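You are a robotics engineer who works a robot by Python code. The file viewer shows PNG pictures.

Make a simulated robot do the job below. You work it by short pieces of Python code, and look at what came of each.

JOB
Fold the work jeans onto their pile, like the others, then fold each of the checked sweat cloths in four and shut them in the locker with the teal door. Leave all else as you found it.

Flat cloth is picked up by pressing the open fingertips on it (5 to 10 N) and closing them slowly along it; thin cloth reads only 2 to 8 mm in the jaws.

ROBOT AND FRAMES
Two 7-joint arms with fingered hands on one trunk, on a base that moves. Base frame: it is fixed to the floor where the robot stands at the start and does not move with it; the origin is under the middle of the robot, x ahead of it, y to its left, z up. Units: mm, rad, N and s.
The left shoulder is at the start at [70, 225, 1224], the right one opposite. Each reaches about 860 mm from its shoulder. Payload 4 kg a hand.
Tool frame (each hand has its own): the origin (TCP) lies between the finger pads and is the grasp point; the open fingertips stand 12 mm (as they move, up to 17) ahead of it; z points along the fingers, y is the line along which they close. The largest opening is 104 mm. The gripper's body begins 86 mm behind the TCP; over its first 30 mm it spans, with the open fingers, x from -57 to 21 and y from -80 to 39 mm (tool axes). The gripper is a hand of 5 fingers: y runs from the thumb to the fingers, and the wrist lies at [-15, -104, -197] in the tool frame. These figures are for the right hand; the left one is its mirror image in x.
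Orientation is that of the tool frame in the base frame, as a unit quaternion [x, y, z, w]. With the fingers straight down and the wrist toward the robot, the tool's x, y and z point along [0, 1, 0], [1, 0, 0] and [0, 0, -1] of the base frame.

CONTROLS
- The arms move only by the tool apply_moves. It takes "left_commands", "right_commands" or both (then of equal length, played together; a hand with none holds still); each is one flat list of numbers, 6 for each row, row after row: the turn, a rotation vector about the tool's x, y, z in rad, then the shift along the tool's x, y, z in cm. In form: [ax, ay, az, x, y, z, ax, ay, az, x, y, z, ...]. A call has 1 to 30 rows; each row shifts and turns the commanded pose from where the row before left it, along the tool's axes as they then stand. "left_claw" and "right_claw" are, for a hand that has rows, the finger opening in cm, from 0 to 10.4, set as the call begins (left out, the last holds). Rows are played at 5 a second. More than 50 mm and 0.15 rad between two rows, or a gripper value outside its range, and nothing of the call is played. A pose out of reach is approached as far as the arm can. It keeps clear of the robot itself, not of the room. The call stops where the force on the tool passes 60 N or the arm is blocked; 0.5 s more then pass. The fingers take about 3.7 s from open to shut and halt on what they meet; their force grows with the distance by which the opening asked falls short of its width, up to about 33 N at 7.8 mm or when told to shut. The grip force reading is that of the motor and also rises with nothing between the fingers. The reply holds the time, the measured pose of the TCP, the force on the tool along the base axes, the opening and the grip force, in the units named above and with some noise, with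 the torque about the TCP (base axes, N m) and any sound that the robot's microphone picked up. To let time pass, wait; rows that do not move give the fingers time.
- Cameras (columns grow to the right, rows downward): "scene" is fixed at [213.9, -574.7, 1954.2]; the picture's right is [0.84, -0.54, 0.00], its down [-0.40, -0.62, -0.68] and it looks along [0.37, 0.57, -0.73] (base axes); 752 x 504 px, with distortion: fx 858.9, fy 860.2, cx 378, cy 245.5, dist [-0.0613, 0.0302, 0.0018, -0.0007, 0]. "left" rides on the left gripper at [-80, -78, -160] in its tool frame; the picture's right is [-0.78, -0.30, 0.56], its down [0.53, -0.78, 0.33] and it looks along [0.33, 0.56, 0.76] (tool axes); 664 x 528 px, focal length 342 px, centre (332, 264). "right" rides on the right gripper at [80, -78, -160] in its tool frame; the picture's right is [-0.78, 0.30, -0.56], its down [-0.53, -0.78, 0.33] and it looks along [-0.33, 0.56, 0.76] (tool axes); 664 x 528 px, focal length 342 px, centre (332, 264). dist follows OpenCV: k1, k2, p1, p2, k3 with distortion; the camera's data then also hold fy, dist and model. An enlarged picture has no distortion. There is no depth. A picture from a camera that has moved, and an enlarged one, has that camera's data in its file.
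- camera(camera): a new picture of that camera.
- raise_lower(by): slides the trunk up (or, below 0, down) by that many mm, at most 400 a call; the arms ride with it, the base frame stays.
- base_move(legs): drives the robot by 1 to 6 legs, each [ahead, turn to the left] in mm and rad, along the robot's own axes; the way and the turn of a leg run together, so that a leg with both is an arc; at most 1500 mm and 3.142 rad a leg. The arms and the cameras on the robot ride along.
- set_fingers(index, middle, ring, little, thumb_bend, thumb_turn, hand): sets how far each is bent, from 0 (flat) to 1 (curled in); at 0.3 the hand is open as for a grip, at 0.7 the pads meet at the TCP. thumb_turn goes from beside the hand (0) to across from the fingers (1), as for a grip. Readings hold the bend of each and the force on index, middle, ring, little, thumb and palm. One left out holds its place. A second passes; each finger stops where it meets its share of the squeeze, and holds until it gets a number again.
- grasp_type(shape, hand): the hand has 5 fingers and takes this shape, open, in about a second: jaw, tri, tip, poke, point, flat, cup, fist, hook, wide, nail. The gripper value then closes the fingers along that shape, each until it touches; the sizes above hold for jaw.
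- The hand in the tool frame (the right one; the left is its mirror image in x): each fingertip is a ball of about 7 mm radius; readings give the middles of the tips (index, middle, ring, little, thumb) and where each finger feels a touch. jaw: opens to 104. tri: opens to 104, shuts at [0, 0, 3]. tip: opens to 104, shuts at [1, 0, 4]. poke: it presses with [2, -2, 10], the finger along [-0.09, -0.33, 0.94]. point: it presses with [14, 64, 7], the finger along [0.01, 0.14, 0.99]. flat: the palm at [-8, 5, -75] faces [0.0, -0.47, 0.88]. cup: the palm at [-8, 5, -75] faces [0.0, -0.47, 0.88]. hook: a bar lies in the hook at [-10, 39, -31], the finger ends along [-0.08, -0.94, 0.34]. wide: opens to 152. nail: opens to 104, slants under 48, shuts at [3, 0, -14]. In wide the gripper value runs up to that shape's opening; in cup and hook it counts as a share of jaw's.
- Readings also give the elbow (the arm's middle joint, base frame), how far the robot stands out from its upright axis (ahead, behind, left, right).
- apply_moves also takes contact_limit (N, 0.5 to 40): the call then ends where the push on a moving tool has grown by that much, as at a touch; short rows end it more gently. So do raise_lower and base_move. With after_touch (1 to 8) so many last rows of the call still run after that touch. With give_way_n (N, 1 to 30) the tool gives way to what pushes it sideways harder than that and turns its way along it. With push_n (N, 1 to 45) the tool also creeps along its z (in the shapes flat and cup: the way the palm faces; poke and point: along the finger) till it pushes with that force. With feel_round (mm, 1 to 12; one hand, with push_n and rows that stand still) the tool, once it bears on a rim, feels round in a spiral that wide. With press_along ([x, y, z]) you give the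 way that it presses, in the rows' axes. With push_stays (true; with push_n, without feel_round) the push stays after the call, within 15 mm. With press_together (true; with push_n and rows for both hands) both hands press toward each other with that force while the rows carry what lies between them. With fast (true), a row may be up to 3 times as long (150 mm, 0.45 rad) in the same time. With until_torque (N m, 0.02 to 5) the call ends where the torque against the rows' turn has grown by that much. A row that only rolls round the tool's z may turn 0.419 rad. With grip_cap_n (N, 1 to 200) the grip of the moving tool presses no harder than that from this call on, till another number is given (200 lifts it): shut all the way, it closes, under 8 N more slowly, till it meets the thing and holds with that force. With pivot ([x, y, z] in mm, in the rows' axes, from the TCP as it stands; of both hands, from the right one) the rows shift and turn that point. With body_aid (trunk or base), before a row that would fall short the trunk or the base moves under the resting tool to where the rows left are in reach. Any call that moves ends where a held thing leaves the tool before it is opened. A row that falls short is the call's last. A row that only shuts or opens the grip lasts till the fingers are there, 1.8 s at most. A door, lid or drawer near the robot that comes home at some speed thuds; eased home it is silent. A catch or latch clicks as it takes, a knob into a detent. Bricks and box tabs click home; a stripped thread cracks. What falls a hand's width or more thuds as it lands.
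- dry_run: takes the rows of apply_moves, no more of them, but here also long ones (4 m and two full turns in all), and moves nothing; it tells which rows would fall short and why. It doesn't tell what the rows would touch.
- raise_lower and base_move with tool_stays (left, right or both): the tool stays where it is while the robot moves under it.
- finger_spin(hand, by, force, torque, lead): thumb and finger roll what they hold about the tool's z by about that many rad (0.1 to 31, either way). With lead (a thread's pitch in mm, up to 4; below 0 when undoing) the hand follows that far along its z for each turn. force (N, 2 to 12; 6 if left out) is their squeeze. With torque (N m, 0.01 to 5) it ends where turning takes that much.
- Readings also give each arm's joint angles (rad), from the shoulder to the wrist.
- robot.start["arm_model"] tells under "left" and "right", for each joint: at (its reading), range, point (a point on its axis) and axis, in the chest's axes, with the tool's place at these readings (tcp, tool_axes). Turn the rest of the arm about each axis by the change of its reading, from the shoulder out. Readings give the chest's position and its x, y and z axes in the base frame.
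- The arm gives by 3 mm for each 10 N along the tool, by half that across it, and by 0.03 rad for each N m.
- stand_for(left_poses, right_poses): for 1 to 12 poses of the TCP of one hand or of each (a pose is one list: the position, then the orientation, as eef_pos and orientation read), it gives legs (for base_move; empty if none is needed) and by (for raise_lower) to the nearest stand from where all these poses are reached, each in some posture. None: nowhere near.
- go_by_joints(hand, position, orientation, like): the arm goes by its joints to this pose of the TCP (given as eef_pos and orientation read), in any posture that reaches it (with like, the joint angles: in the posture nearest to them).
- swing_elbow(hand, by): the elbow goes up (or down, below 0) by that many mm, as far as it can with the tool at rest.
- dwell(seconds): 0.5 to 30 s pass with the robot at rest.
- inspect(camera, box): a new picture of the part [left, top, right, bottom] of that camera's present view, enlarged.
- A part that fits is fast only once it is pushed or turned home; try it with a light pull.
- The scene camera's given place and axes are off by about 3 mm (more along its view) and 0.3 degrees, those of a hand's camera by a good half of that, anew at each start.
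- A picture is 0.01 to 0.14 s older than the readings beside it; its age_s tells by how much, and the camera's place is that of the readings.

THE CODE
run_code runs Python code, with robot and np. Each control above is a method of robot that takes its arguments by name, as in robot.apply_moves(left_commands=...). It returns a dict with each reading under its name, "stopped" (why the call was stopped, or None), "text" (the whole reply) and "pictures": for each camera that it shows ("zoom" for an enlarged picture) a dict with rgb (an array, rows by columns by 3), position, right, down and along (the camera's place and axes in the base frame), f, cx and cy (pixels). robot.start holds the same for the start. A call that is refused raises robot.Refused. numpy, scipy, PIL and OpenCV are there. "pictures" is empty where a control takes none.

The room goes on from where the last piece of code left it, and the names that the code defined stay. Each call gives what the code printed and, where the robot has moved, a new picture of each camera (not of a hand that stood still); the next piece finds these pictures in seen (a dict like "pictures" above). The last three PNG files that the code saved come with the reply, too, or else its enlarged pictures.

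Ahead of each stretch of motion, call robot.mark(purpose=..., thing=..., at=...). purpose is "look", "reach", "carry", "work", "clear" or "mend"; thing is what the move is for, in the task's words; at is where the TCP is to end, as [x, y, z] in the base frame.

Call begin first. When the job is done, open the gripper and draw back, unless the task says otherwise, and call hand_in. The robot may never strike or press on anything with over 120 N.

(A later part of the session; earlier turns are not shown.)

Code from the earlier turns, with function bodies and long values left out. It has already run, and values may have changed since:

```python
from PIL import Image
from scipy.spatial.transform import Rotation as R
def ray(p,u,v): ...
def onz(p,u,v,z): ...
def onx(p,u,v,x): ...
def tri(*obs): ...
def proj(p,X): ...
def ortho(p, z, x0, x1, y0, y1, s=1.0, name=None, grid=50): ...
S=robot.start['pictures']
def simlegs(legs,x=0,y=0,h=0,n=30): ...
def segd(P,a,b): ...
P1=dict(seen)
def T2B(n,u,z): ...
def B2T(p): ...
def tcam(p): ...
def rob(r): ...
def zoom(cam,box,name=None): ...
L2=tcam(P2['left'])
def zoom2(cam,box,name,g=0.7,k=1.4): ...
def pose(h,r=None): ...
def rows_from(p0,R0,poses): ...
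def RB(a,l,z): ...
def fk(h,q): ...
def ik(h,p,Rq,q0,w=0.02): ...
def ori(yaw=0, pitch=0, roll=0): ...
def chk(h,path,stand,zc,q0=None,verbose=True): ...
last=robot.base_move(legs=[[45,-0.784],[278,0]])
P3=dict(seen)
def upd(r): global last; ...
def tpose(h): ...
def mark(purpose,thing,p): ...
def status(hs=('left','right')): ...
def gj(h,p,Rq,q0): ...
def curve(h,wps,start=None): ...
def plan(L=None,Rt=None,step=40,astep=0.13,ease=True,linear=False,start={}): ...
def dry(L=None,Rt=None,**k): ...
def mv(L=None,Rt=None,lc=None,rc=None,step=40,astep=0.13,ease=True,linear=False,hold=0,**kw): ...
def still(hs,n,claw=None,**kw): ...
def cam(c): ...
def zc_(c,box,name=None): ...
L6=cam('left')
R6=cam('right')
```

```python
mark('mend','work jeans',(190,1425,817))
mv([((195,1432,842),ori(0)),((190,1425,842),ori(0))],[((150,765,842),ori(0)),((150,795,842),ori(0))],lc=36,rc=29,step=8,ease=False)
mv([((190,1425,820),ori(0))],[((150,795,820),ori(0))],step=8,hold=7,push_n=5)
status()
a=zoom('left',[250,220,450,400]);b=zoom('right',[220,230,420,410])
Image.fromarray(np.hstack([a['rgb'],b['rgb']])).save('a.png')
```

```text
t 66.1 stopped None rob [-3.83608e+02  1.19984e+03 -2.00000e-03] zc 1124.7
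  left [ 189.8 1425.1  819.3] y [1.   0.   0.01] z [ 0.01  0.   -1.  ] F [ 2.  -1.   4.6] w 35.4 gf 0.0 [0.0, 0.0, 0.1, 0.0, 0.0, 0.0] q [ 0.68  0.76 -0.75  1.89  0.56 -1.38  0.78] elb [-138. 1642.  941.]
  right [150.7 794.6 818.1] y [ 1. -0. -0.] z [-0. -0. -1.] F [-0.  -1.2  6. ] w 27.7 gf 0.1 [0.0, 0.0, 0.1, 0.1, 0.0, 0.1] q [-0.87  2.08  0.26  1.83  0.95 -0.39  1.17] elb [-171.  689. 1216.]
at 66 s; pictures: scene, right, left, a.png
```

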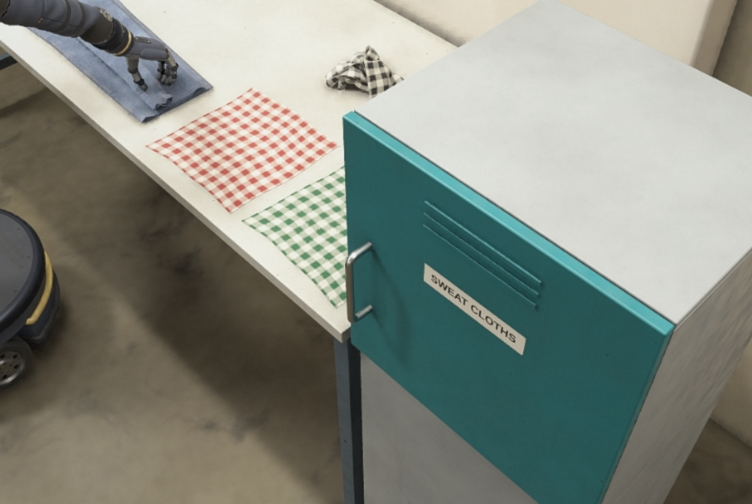

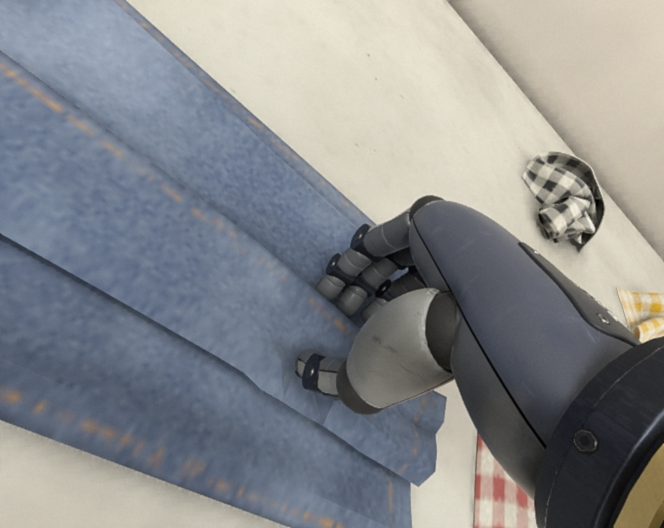

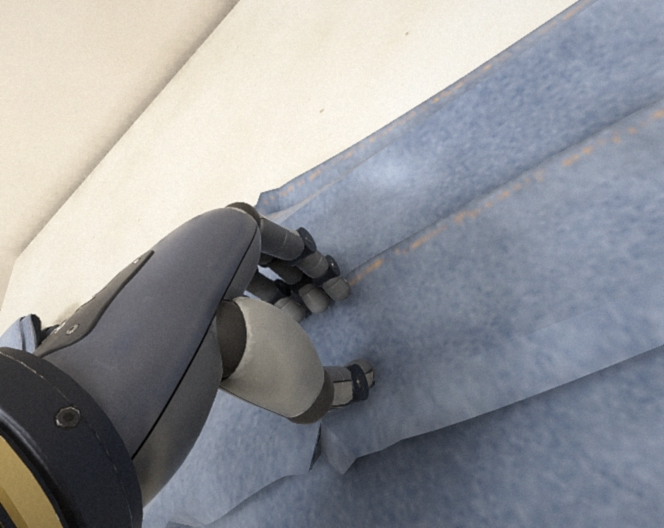

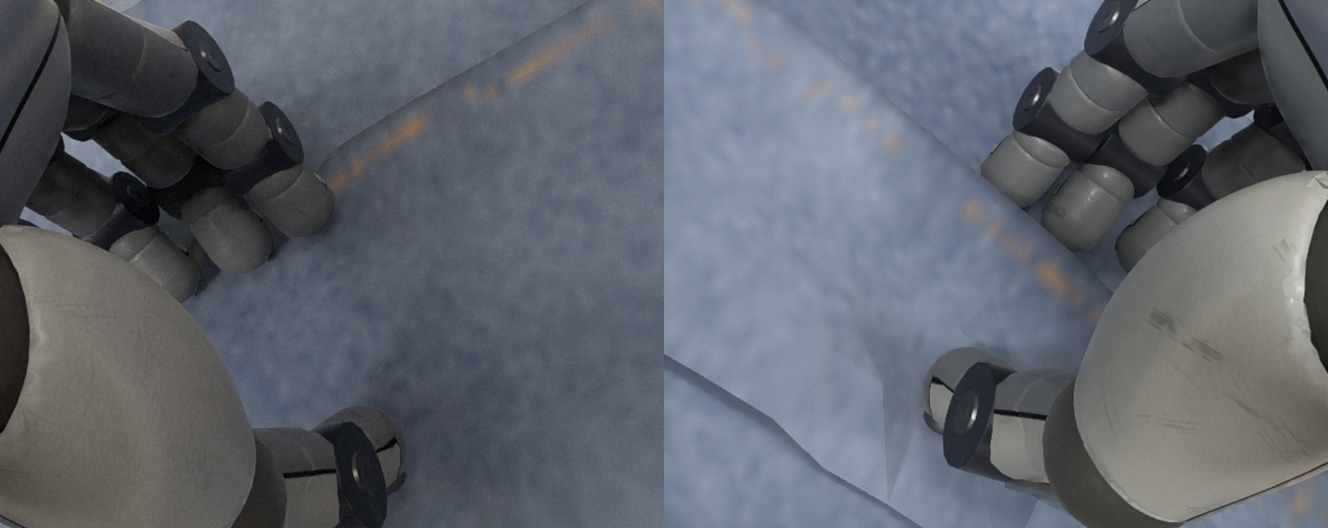

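```python
still(('left','right'),9,claw=0,push_n=5)
status();print(last['left_fingertips'],last['right_fingertips'])
a=zoom('left',[250,220,450,400]);b=zoom('right',[220,230,420,410])
Image.fromarray(np.hstack([a['rgb'],b['rgb']])).save('a.png')
mv([((172,1427,858),ori(0,5))],[((138,794,852),ori(0,5))],step=12)
status()
zoom('scene',[60,10,240,140],'c.png');
```

```text
t 70.0 stopped None rob [-383.608 1199.84     0.   ] zc 1124.6
  left [ 188.8 1424.6  819. ] y [1.   0.   0.01] z [ 0.01 -0.   -1.  ] F [ 0.7 -2.5  5.7] w 0.0 gf 32.5 [0.0, 0.0, 0.0, 0.1, 0.1, 0.1] q [ 0.68  0.76 -0.74  1.89  0.56 -1.38  0.78] elb [-139. 1642.  941.]
  right [150.4 795.5 818.8] y [ 1.  0. -0.] z [-0.  0. -1.] F [0.  3.4 3.8] w 0.0 gf 32.4 [0.0, 0.1, 0.0, 0.1, 0.0, 0.0] q [-0.87  2.08  0.26  1.84  0.95 -0.39  1.18] elb [-172.  688. 1216.]
[[-6.6, 4.6, 4.2], [9.1, 1.8, 3.3], [28.1, 0.3, -0.8], [41.6, 1.7, -11.8], [0.6, -9.6, 2.9]] [[6.7, 2.8, 4.1], [-12.0, 1.0, 5.2], [-27.7, -0.4, 1.3], [-43.3, 1.6, -14.0], [-1.4, -10.8, 2.3]]
t 71.3 stopped None rob [-3.83608e+02  1.19984e+03 -2.00000e-03] zc 1124.6
  left [ 172.7 1426.2  855.4] y [1.   0.   0.08] z [ 0.08  0.   -1.  ] F [ 0.1 -5.2 -0.6] w 0.0 gf 32.8 [0.0, 0.0, 0.0, 0.0, 0.0, 0.0] q [ 0.66  0.82 -0.7   2.04  0.55 -1.42  0.83] elb [-151. 1657.  949.]
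  right [137.5 794.3 847.9] y [ 1.   -0.01  0.09] z [ 0.09 -0.   -1.  ] F [-0.1  3.9 -1.4] w 0.0 gf 33.1 [0.0, 0.0, 0.0, 0.0, 0.0, 0.0] q [-0.7   1.91  0.22  1.96  0.82 -0.49  1.17] elb [-221.  665. 1199.]
at 71 s; pictures: scene, right, left, a.png, c.png
```

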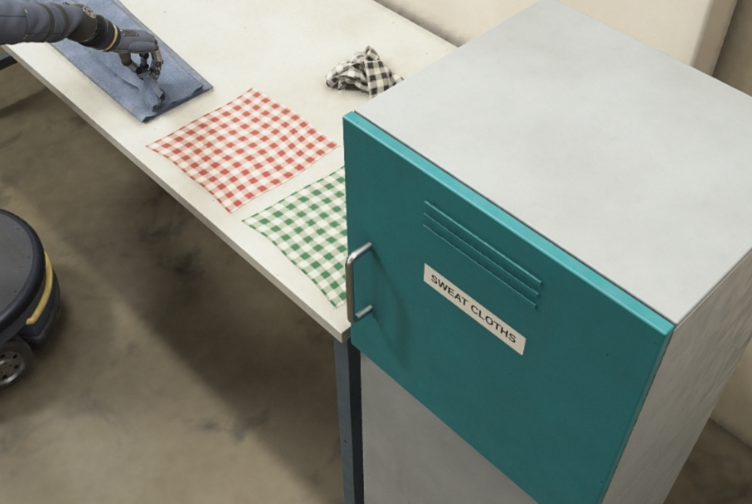

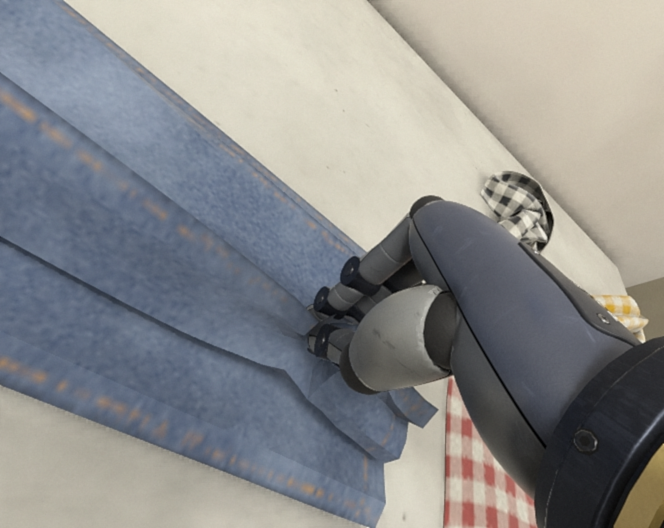

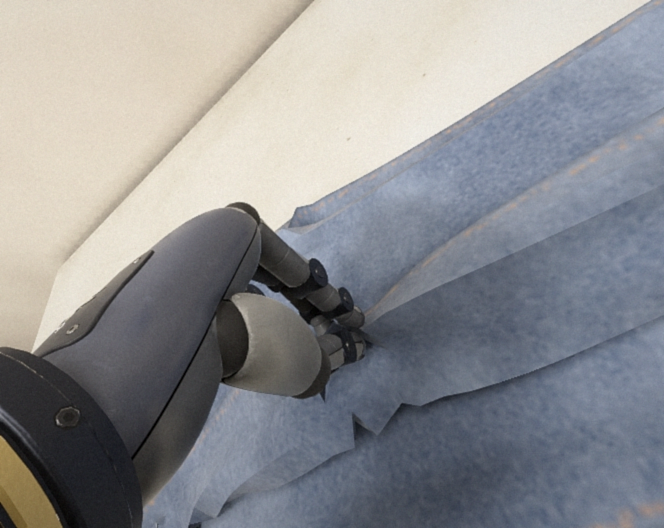

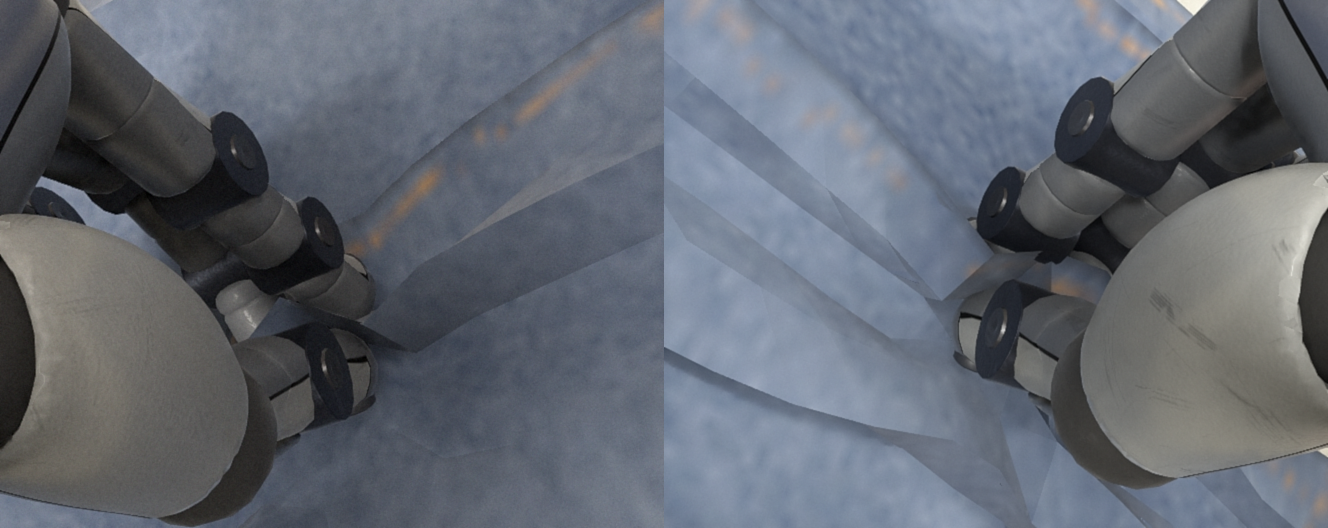

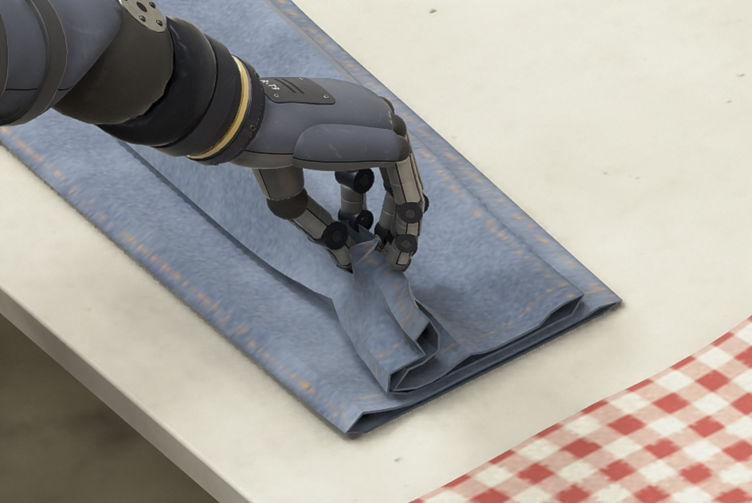

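```python
mark('mend','work jeans',(72,1427,836))
mv([((135,1427,880),ori(0,12)),((95,1427,865),ori(0,22)),((72,1427,838),ori(0,30))],[((118,793,866),ori(0,12)),((92,793,856),ori(0,22)),((76,793,836),ori(0,30))],step=14)
status()
zoom('scene',[0,0,240,140],'c.png');
```

```text
t 74.1 stopped None rob [-3.835090e+02  1.199821e+03 -2.000000e-03] zc 1124.3
  left [  72.9 1426.9  838.5] y [ 0.86 -0.    0.5 ] z [ 0.5  -0.   -0.86] F [ 3.2 -4.9 -0.6] w 0.0 gf 33.0 [0.0, 0.0, 0.1, 0.1, 0.1, 0.0] q [ 0.07  1.06 -0.7   2.45 -0.3  -1.13  1.31] elb [-279. 1707.  954.]
  right [ 76.4 793.1 836.4] y [0.87 0.   0.5 ] z [ 0.5   0.   -0.87] F [2.  2.8 0.1] w 0.0 gf 33.4 [0.0, 0.0, 0.1, 0.0, 0.1, 0.0] q [ 0.32  1.72 -1.08  2.2  -0.65 -0.62  2.19] elb [-310.  646. 1156.]
at 74 s; pictures: scene, right, left, c.png
```

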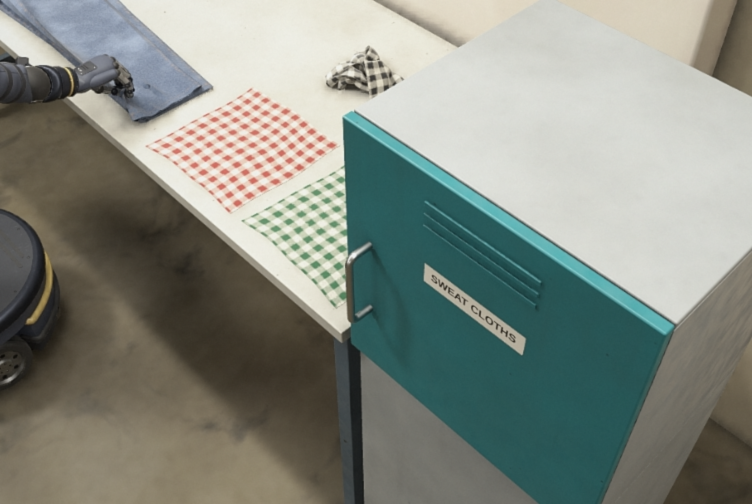

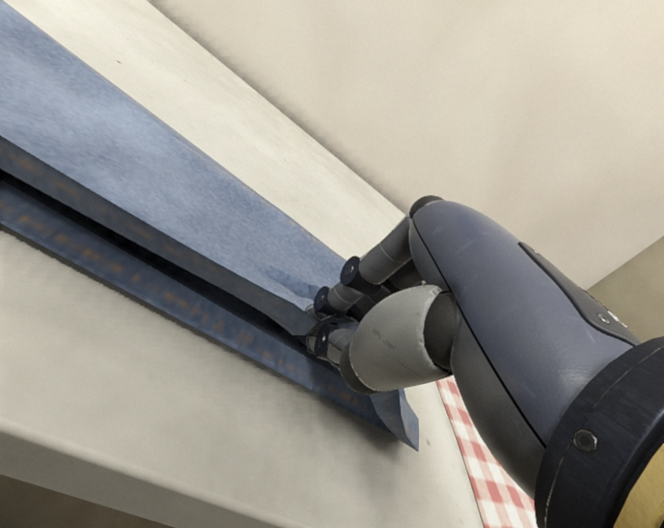

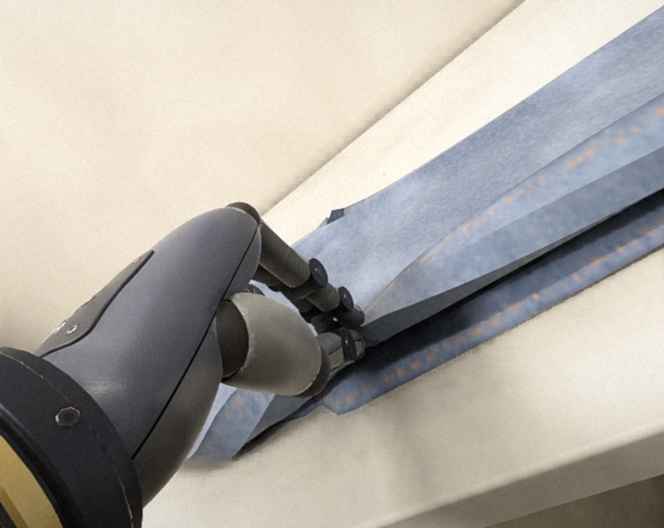

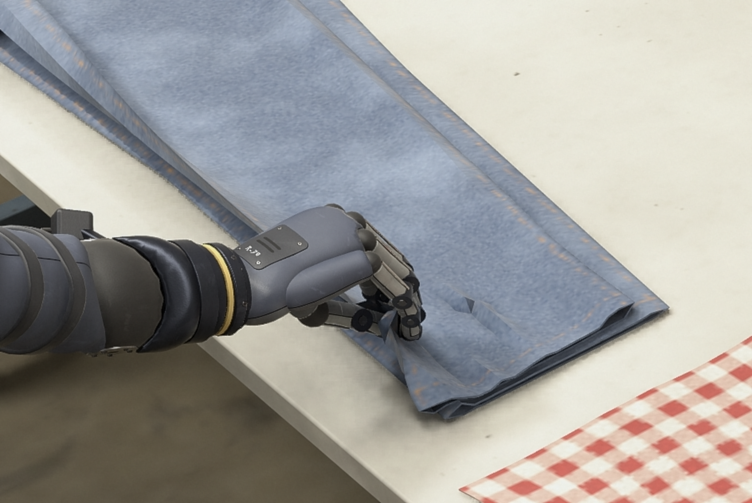

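```python
mark('clear','work jeans',(90,1440,930))
mv([((62,1427,837),ori(0,22))],[((70,793,836),ori(0,22))],lc=30,rc=30,step=3,astep=0.03,ease=False)
mv([((60,1430,870),ori(0,12)),((90,1480,950),ori(0,0))],[((68,790,870),ori(0,12)),((90,760,950),ori(15,0))],step=30,lc=50,rc=50)
status()
zoom('scene',[0,0,240,140],'c.png');
ortho(cam('left'),812,-30,420,1100,1850,1.3,'a.png',grid=50);
ortho(cam('right'),812,-30,420,600,1350,1.3,'b.png',grid=50);
```

```text
t 77.4 stopped None rob [-383.608 1199.84     0.   ] zc 1124.0
  left [  90.6 1480.1  950.4] y [ 1. -0.  0.] z [ 0. -0. -1.] F [ 1.6 -2.4 -0.6] w 48.7 gf 0.0 [0.0, 0.0, 0.0, 0.0, 0.1, 0.1] q [ 0.7   1.09 -0.47  2.28  0.96 -1.61  0.83] elb [-190. 1714. 1014.]
  right [ 90.4 760.3 949.8] y [0.97 0.25 0.  ] z [ 0.  0. -1.] F [-0.   1.  -1.7] w 49.0 gf 0.0 [0.0, 0.0, 0.0, 0.1, 0.1, 0.1] q [-0.32  2.55 -0.48  1.93  0.7   0.33  1.5 ] elb [-208.  784. 1374.]
at 77 s; pictures: scene, right, left, c.png, a.png, b.png
```

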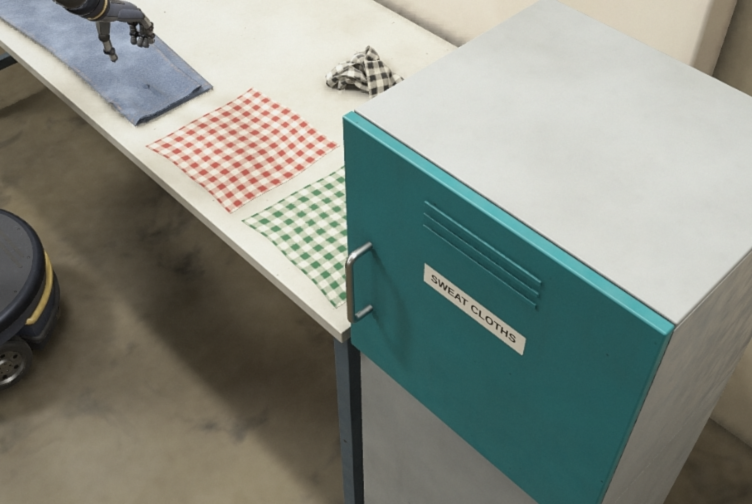

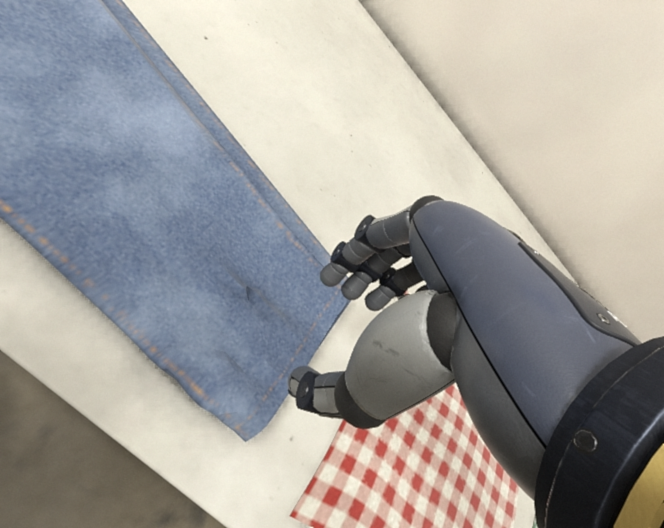

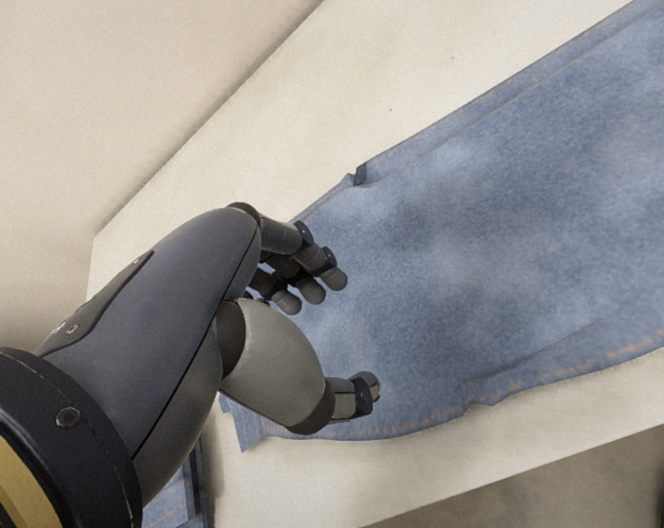

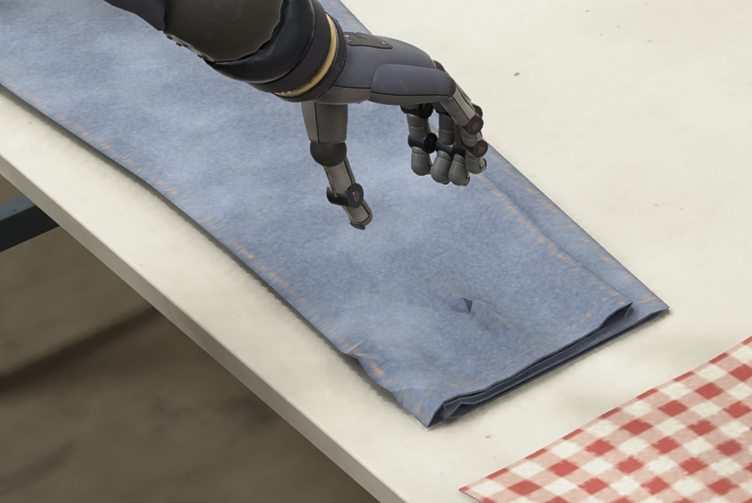

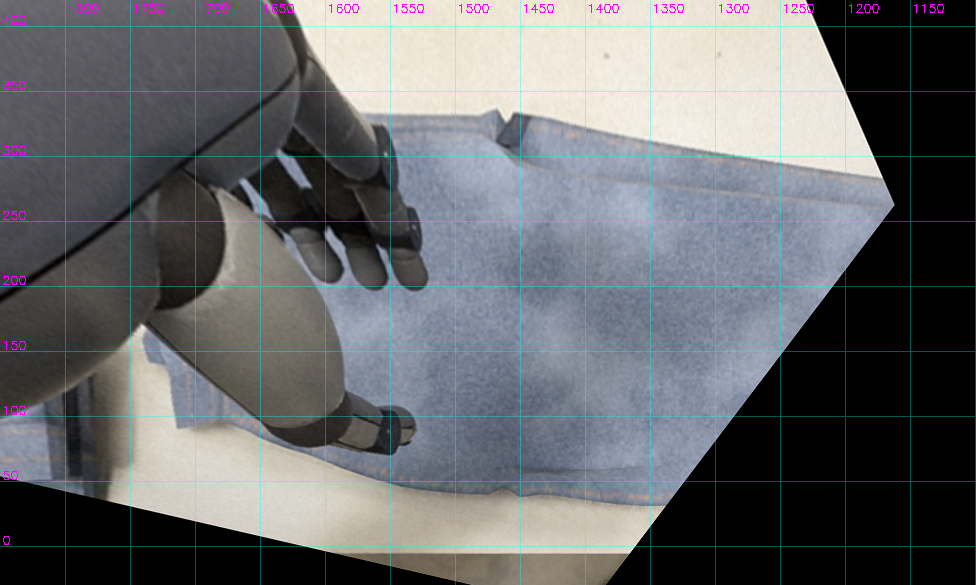

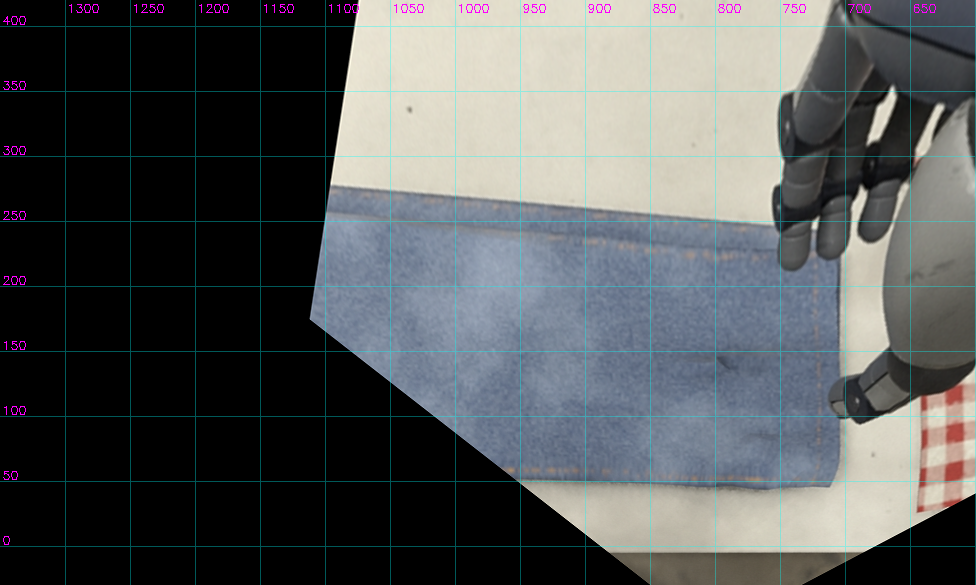

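```python
QL=np.array([1.3,0.3,-1.3,1.5,1.2,-1.3,0.2]);QR=np.array([0.9,1.4,-1.0,1.7,1.5,-1.2,-0.6])
for n0 in (-200,):
 for zc in (1150,):
  for a in (330,400,480,560):
   for z in (815,1060):
    st=(n0,720-a,np.pi/2)
    print(n0,zc,a,z)
    chk('left',[((82,720,z),ori(55))],st,zc,QL);chk('right',[((205,720,z),ori(125))],st,zc,QR)
# base top and mast foot from the scene pictures
for zb in (250,300,350):
    e=[onz(P3['scene'],u,v,zb)[:2]-[235.3,1332.3] for u,v in ((108,215),(30,174),(75,183),(90,262),(20,318))]
    print(zb,np.linalg.norm(e,axis=1).round())
    d=onz(P1['scene'],25,497,zb)[:2]-[-69.5,734.5];d2=onz(P1['scene'],0,470,zb)[:2]-[-69.5,734.5];print(R.from_euler('z',-1.716).apply([*d,0]).round(),R.from_euler('z',-1.716).apply([*d2,0]).round())
```

```text
-200 1150 330 815
[ 82 720 815] 0.0 0.0 [ 0.96 -0.35 -1.6   1.52  0.38 -1.49  1.2 ] elb [-292.  708.  977.]
[205 720 815] 0.0 0.0 [ 0.86  1.86 -1.52  2.15  1.82 -0.34 -0.63] elb [ 347.  405. 1199.]
-200 1150 330 1060
[  82  720 1060] 0.2 0.0 [ 1.97 -0.37 -1.49  1.56  1.31 -1.38  1.41] elb [-287.  736. 1268.]
[ 205  720 1060] 0.0 0.0 [ 1.27  2.01 -0.99  2.19  2.1  -1.14 -0.4 ] elb [ 331.  343. 1198.]
-200 1150 400 815
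[ 82 720 815] 0.0 0.0 [ 1.03 -0.33 -1.53  1.37  0.46 -1.34  1.08] elb [-300.  653.  993.]
[205 720 815] 0.0 0.0 [ 0.76  1.67 -1.28  1.99  1.76 -0.46 -0.5 ] elb [ 355.  384. 1165.]
-200 1150 400 1060
[  82  720 1060] 0.0 0.0 [ 1.65 -0.37 -1.3   1.4   1.02 -1.55  1.11] elb [-287.  689. 1179.]
[ 205  720 1060] 0.0 0.0 [ 1.14  1.76 -0.85  2.03  1.97 -1.18 -0.31] elb [ 352.  351. 1182.]
-200 1150 480 815
[ 82 720 815] 0.0 0.0 [ 1.11 -0.34 -1.49  1.11  0.58 -1.16  0.92] elb [-295.  583. 1017.]
[205 720 815] 0.0 0.0 [ 0.72  1.44 -1.06  1.75  1.69 -0.66 -0.47] elb [ 350.  357. 1110.]
-200 1150 480 1060
[  82  720 1060] 0.0 0.0 [ 1.63 -0.37 -1.27  1.15  1.01 -1.44  0.88] elb [-287.  609. 1174.]
[ 205  720 1060] 0.0 0.0 [ 1.15  1.45 -0.77  1.79  1.78 -1.33 -0.27] elb [ 351.  365. 1141.]
-200 1150 560 815
[ 82 720 815] 8.4 0.04 [ 1.24 -0.37 -1.57  0.83  0.81 -0.91  0.78] elb [-287.  514. 1052.]
[205 720 815] 0.0 0.0 [ 0.8   1.18 -0.95  1.46  1.62 -0.85 -0.53] elb [ 323.  340. 1059.]
-200 1150 560 1060
[  82  720 1060] 5.7 0.03 [ 1.82 -0.37 -1.56  0.86  1.39 -1.11  0.71] elb [-287.  521. 1223.]
[ 205  720 1060] 0.0 0.0 [ 1.28  1.18 -0.83  1.5   1.64 -1.42 -0.33] elb [ 325.  367. 1123.]
250 [265. 248. 244. 263. 309.]
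[-204.  -72.    0.] [-108.  -58.    0.]
300 [278. 193. 218. 303. 355.]
[-237.  -72.    0.] [-144.  -59.    0.]
350 [299. 145. 206. 345. 401.]
[-270.  -73.    0.] [-180.  -60.    0.]
at 77 s; pictures: none, as the robot has not moved
```

```python
print('left front leg foot',onz(L2,457,284,0).round(),' right leg foot',onz(tcam(S['left']),518,366,0).round(),'locker foot',onz(tcam(S['left']),535,358,0).round(),onz(tcam(S['right']),188,334,0).round())
n,u,h=rob(last)
for legs in ([[0,2.09],[-885,-0.519]],):
    T=simlegs(legs,n,u,h);print(T[-1].round(3))
    M=T[:,0]+(-205)*np.cos(T[:,2])+75*np.sin(T[:,2]);print('mast max n',M.max())
for a in (380,560):
    st=(-160,720-a,np.pi/2)
    chk('left',[((82,720,815),ori(55))],st,1160,QL);chk('right',[((205,720,815),ori(125))],st,1160,QR)
```

```text
left front leg foot [  39. 2093.    0.]  right leg foot [30. 37.  0.] locker foot [ 19. -22.   0.] [  30. -503.    0.]
[-158.872  354.078    1.571]
mast max n -72.14780374160374
[ 82 720 815] 0.0 0.0 [ 0.96 -0.21 -1.53  1.57  0.39 -1.42  1.11] elb [-298.  672.  979.]
[205 720 815] 0.0 0.0 [ 0.72  1.67 -1.31  2.12  1.43 -0.4  -0.17] elb [ 395.  405. 1173.]
[ 82 720 815] 0.0 0.0 [ 1.16 -0.29 -1.45  0.93  0.7  -1.    0.72] elb [-272.  515. 1037.]
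[205 720 815] 0.0 0.0 [ 0.79  1.14 -0.98  1.54  1.51 -0.82 -0.39] elb [ 358.  347. 1061.]
at 77 s; pictures: none, as the robot has not moved
```

```python
def arc_to(n1,u1,back=False):
    n,u,h=rob(last);d=np.array([n1-n,u1-u]);c=np.linalg.norm(d);b=np.arctan2(d[1],d[0])+(np.pi if back else 0)
    a=(b-h+np.pi)%(2*np.pi)-np.pi
    Ln=c*(a/np.sin(a) if abs(a)>1e-4 else 1)
    return [float(-Ln if back else Ln),float(2*a)]
mark('reach','work jeans',(205,720,950))
upd(robot.base_move(legs=[[0,2.07]]));print(rob(last))
leg=arc_to(-170,355,True);print(leg,rob(last)[2]+leg[1])
upd(robot.base_move(legs=[leg]))
status()
```

```text
[-374.58472121 1195.9470501     2.04401378]
[-873.4633264186691, -0.46914882914116074] 1.5748649531394632
t 87.5 stopped None rob [-169.921  359.528    1.57 ] zc 1124.1
  left [-454.5  828.   950.7] y [-0.  1.  0.] z [-0.  0. -1.] F [ 0.6 -0.3  0.9] w 48.7 gf 0.0 [0.0, 0.0, 0.0, 0.0, 0.0, 0.0] q [ 0.7   1.09 -0.47  2.29  0.96 -1.61  0.83] elb [-688.  547. 1014.]
  right [265.3 827.5 949.9] y [-0.25  0.97  0.  ] z [-0.  0. -1.] F [-0.9  0.3 -0.5] w 49.0 gf 0.1 [0.0, 0.0, 0.0, 0.1, 0.0, 0.1] q [-0.31  2.55 -0.48  1.94  0.7   0.32  1.5 ] elb [ 242.  528. 1374.]
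at 87 s; pictures: scene, right, left
```

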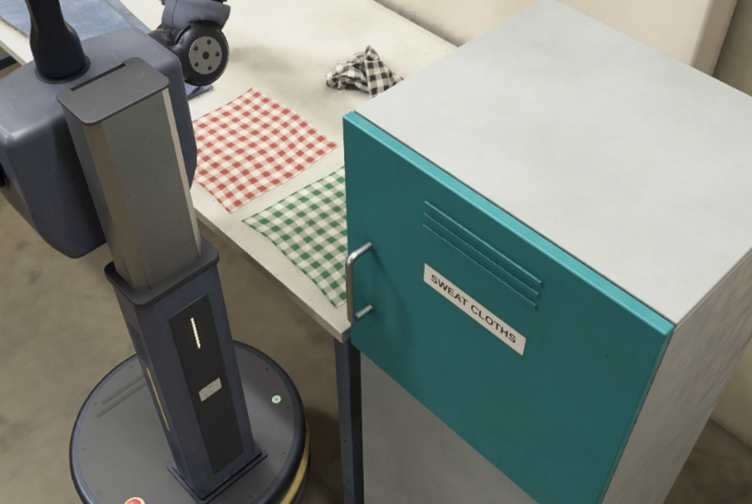

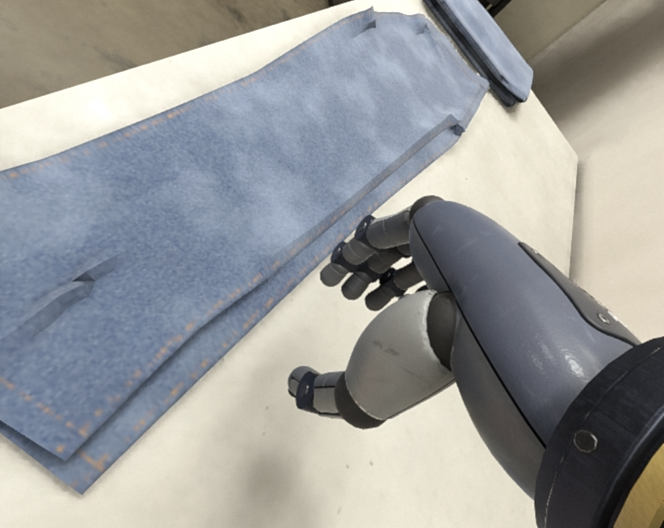

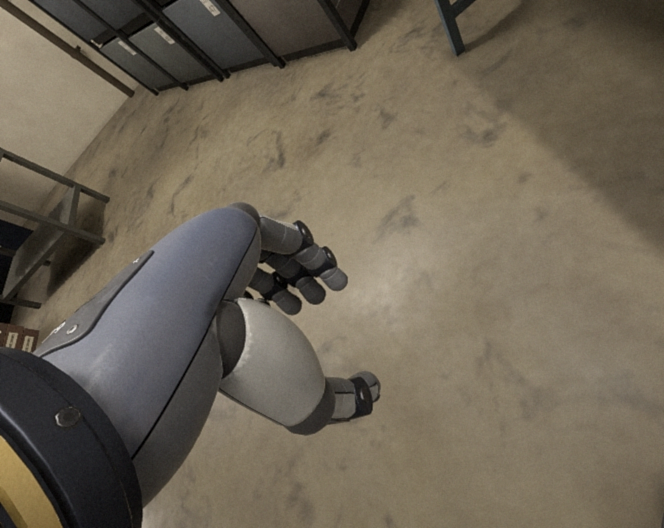

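```python
SC=cam('scene');R7=cam('right')
for uu in (260,280,300): 
    o,d=ray(SC,75,258);print('chest corner',(o+d*(uu-o[1])/d[1]).round())
ortho(R7,808,-30,420,600,2200,0.8,'a.png',grid=50)
ortho(R7,806,0,300,650,950,2.5,'b.png',grid=50)
Lw=[((-150,800,960),ori(70)),((60,725,900),ori(55)),((82,718,850),ori(55,5)),((82,718,815),ori(55,5))]
Rw=[((240,780,940),ori(112)),((215,725,900),ori(125)),((205,718,850),ori(125,5)),((205,718,815),ori(125,5))]
dry(Lw,Rw);
```

```text
chest corner [-304.  260. 1005.]
chest corner [-298.  280.  984.]
chest corner [-292.  300.  964.]
17 rows: ['every row is in reach']
at 87 s; pictures: scene, a.png, b.png
```

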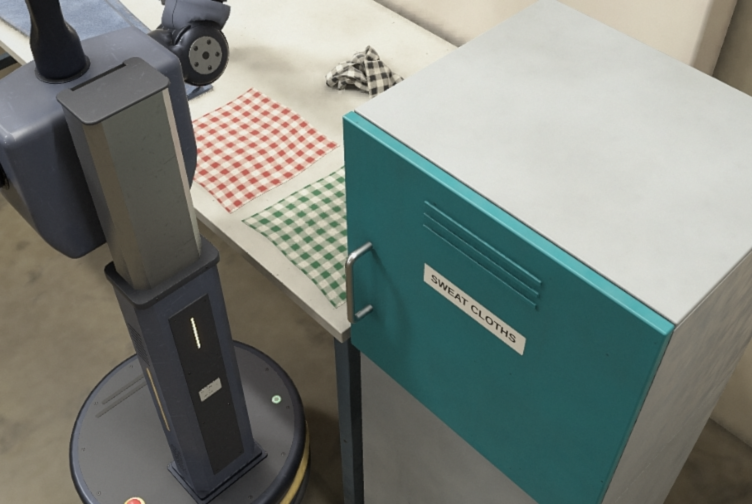

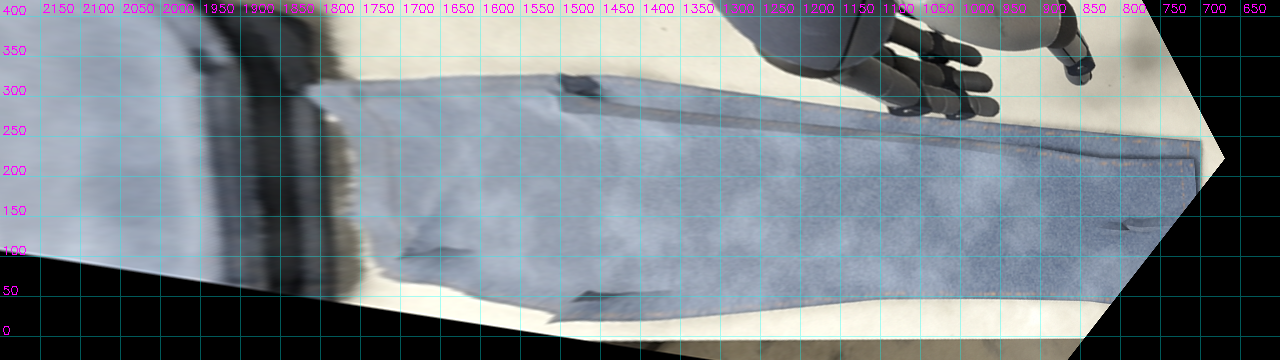

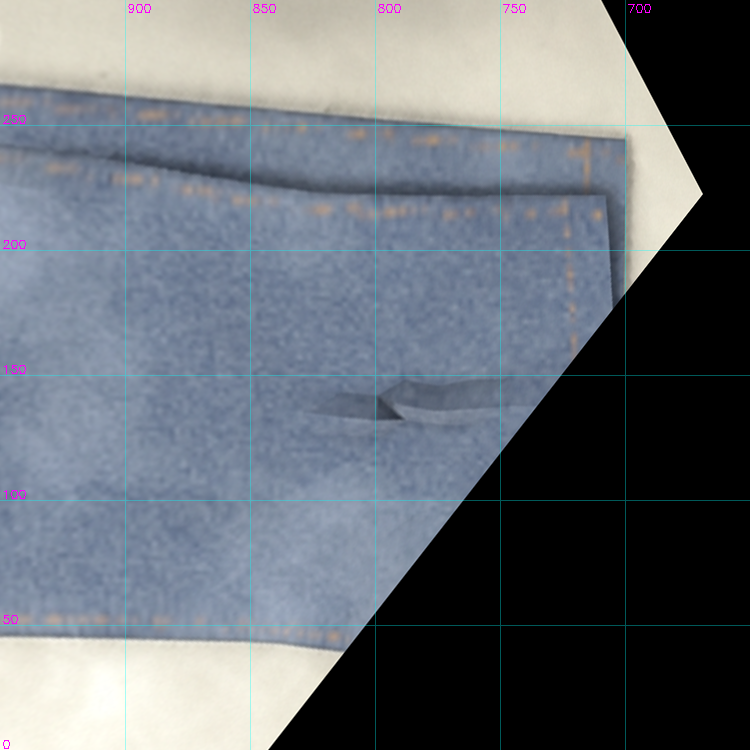

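```python
OL=ori(73,15,-11);OR=ori(107,15,11)
Lw=[((-150,800,960),ori(78,4,-3)),((55,725,900),OL),((80,722,850),OL)]
Rw=[((245,780,940),ori(105,4,3)),((215,725,900),OR),((204,722,850),OR)]
dry(Lw+[((80,722,815),OL),((86,750,815),OL)],Rw+[((204,722,815),OR),((198,750,815),OR)])
mark('reach','work jeans',(80,722,850))
mv(Lw,Rw,lc=54,rc=54)
status()
a=ortho(cam('left'),805,0,300,620,920,2,grid=50);b=ortho(cam('right'),805,0,300,620,920,2,grid=50)
Image.fromarray(np.hstack([a,b])).save('a.png')
```

```text
18 rows: ['every row is in reach']
t 91.1 stopped None rob [-169.902  359.626    1.57 ] zc 1124.1
  left [ 80.1 722.  849.6] y [0.28 0.92 0.26] z [ 0.26  0.19 -0.95] F [1.7 0.4 1.6] w 52.6 gf 0.2 [0.0, 0.0, 0.0, 0.1, 0.1, 0.1] q [ 1.06 -0.24 -1.64  1.78  0.17 -1.61  1.64] elb [-301.  704.  968.]
  right [203.8 722.2 850. ] y [-0.28  0.92  0.26] z [-0.26  0.19 -0.95] F [-0.3  0.4 -0.3] w 52.7 gf 0.1 [0.0, 0.0, 0.0, 0.0, 0.1, 0.0] q [ 0.62  1.96 -1.33  2.22  0.48  0.12  1.1 ] elb [ 363.  370. 1213.]
at 91 s; pictures: scene, right, left, a.png
```

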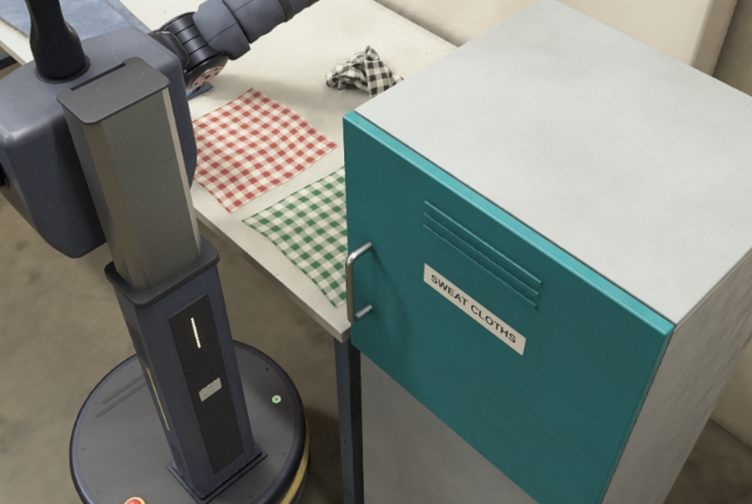

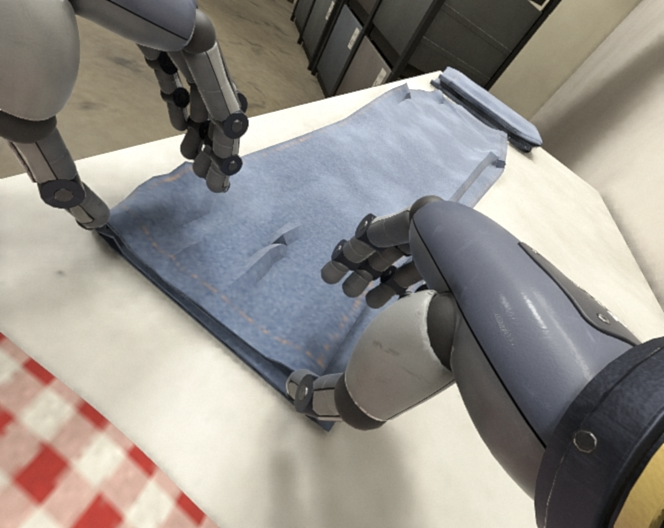

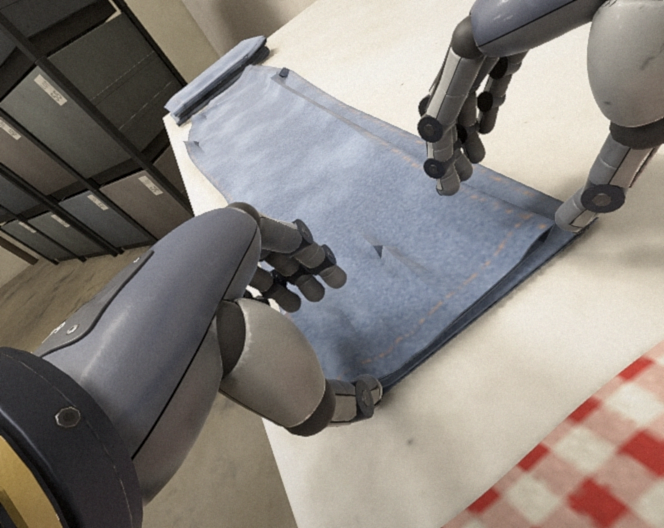

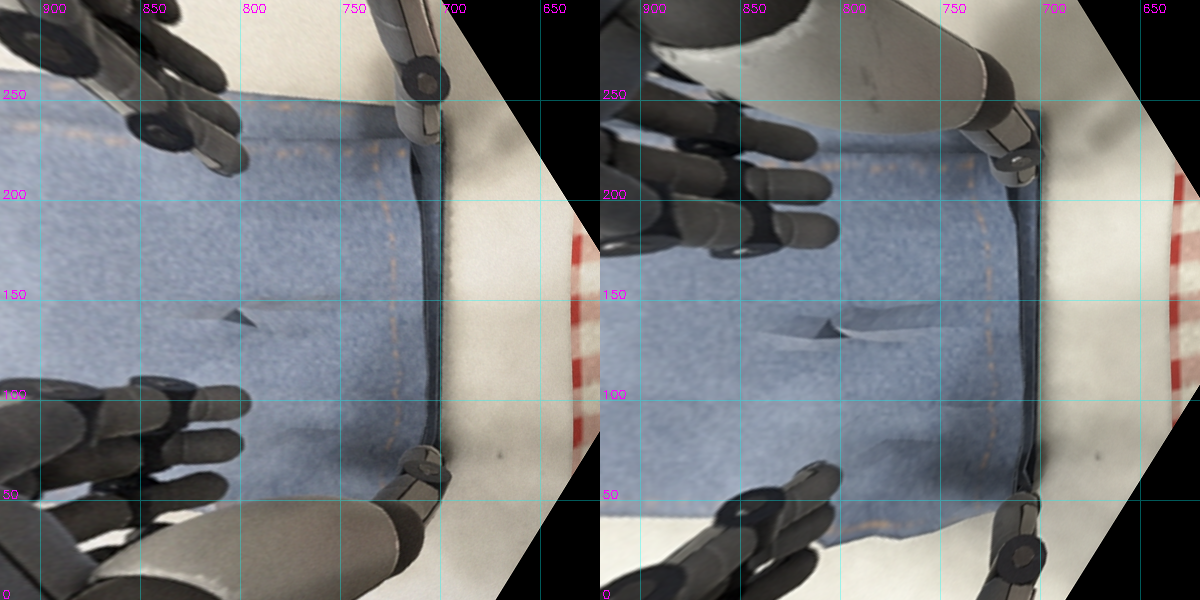

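```python
mark('reach','work jeans',(82,742,818))
mv([((80,719,819),OL)],[((204,719,819),OR)],step=10,hold=4,push_n=5)
status()
zl_=tpose('left')[0][2];zr_=tpose('right')[0][2]
mv([((82,743,zl_),OL)],[((202,743,zr_),OR)],step=4,ease=False,push_n=5)
status()
a=zoom('left',[230,150,630,450]);b=zoom('right',[30,150,430,450])
Image.fromarray(np.hstack([a['rgb'],b['rgb']])).save('a.png')
```

```text
t 93.4 stopped None rob [-169.902  359.626    1.572] zc 1124.0
  left [ 78.2 717.8 823.8] y [0.28 0.92 0.26] z [ 0.26  0.19 -0.95] F [1.2 1.4 2.5] w 52.6 gf 0.0 [0.1, 0.1, 0.0, 0.0, 0.0, 0.1] q [ 1.02 -0.23 -1.68  1.76  0.12 -1.58  1.67] elb [-305.  698.  955.]
  right [203.1 719.5 821. ] y [-0.29  0.92  0.25] z [-0.25  0.18 -0.95] F [-1.1  3.   5.3] w 53.2 gf 0.0 [0.1, 0.0, 0.1, 0.0, 6.7, 0.2] q [ 0.73  1.89 -1.48  2.19  0.48  0.1   1.02] elb [ 370.  373. 1187.]
t 95.5 stopped None rob [-169.902  359.626    1.57 ] zc 1124.0
  left [ 83.9 742.1 821.7] y [0.28 0.92 0.25] z [ 0.26  0.18 -0.95] F [ 1.8 -0.7  7.4] w 55.4 gf 0.0 [0.0, 0.0, 0.0, 0.0, 7.0, 0.0] q [ 1.03 -0.22 -1.65  1.69  0.14 -1.51  1.63] elb [-308.  701.  958.]
  right [204.  740.7 821.8] y [-0.28  0.92  0.26] z [-0.26  0.19 -0.95] F [-1.2 -1.4  0.6] w 53.2 gf 0.0 [0.0, 0.1, 0.0, 0.0, 1.3, 0.1] q [ 0.65  1.84 -1.36  2.15  0.48  0.08  1.06] elb [ 373.  390. 1181.]
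at 96 s; pictures: scene, right, left, a.png
```

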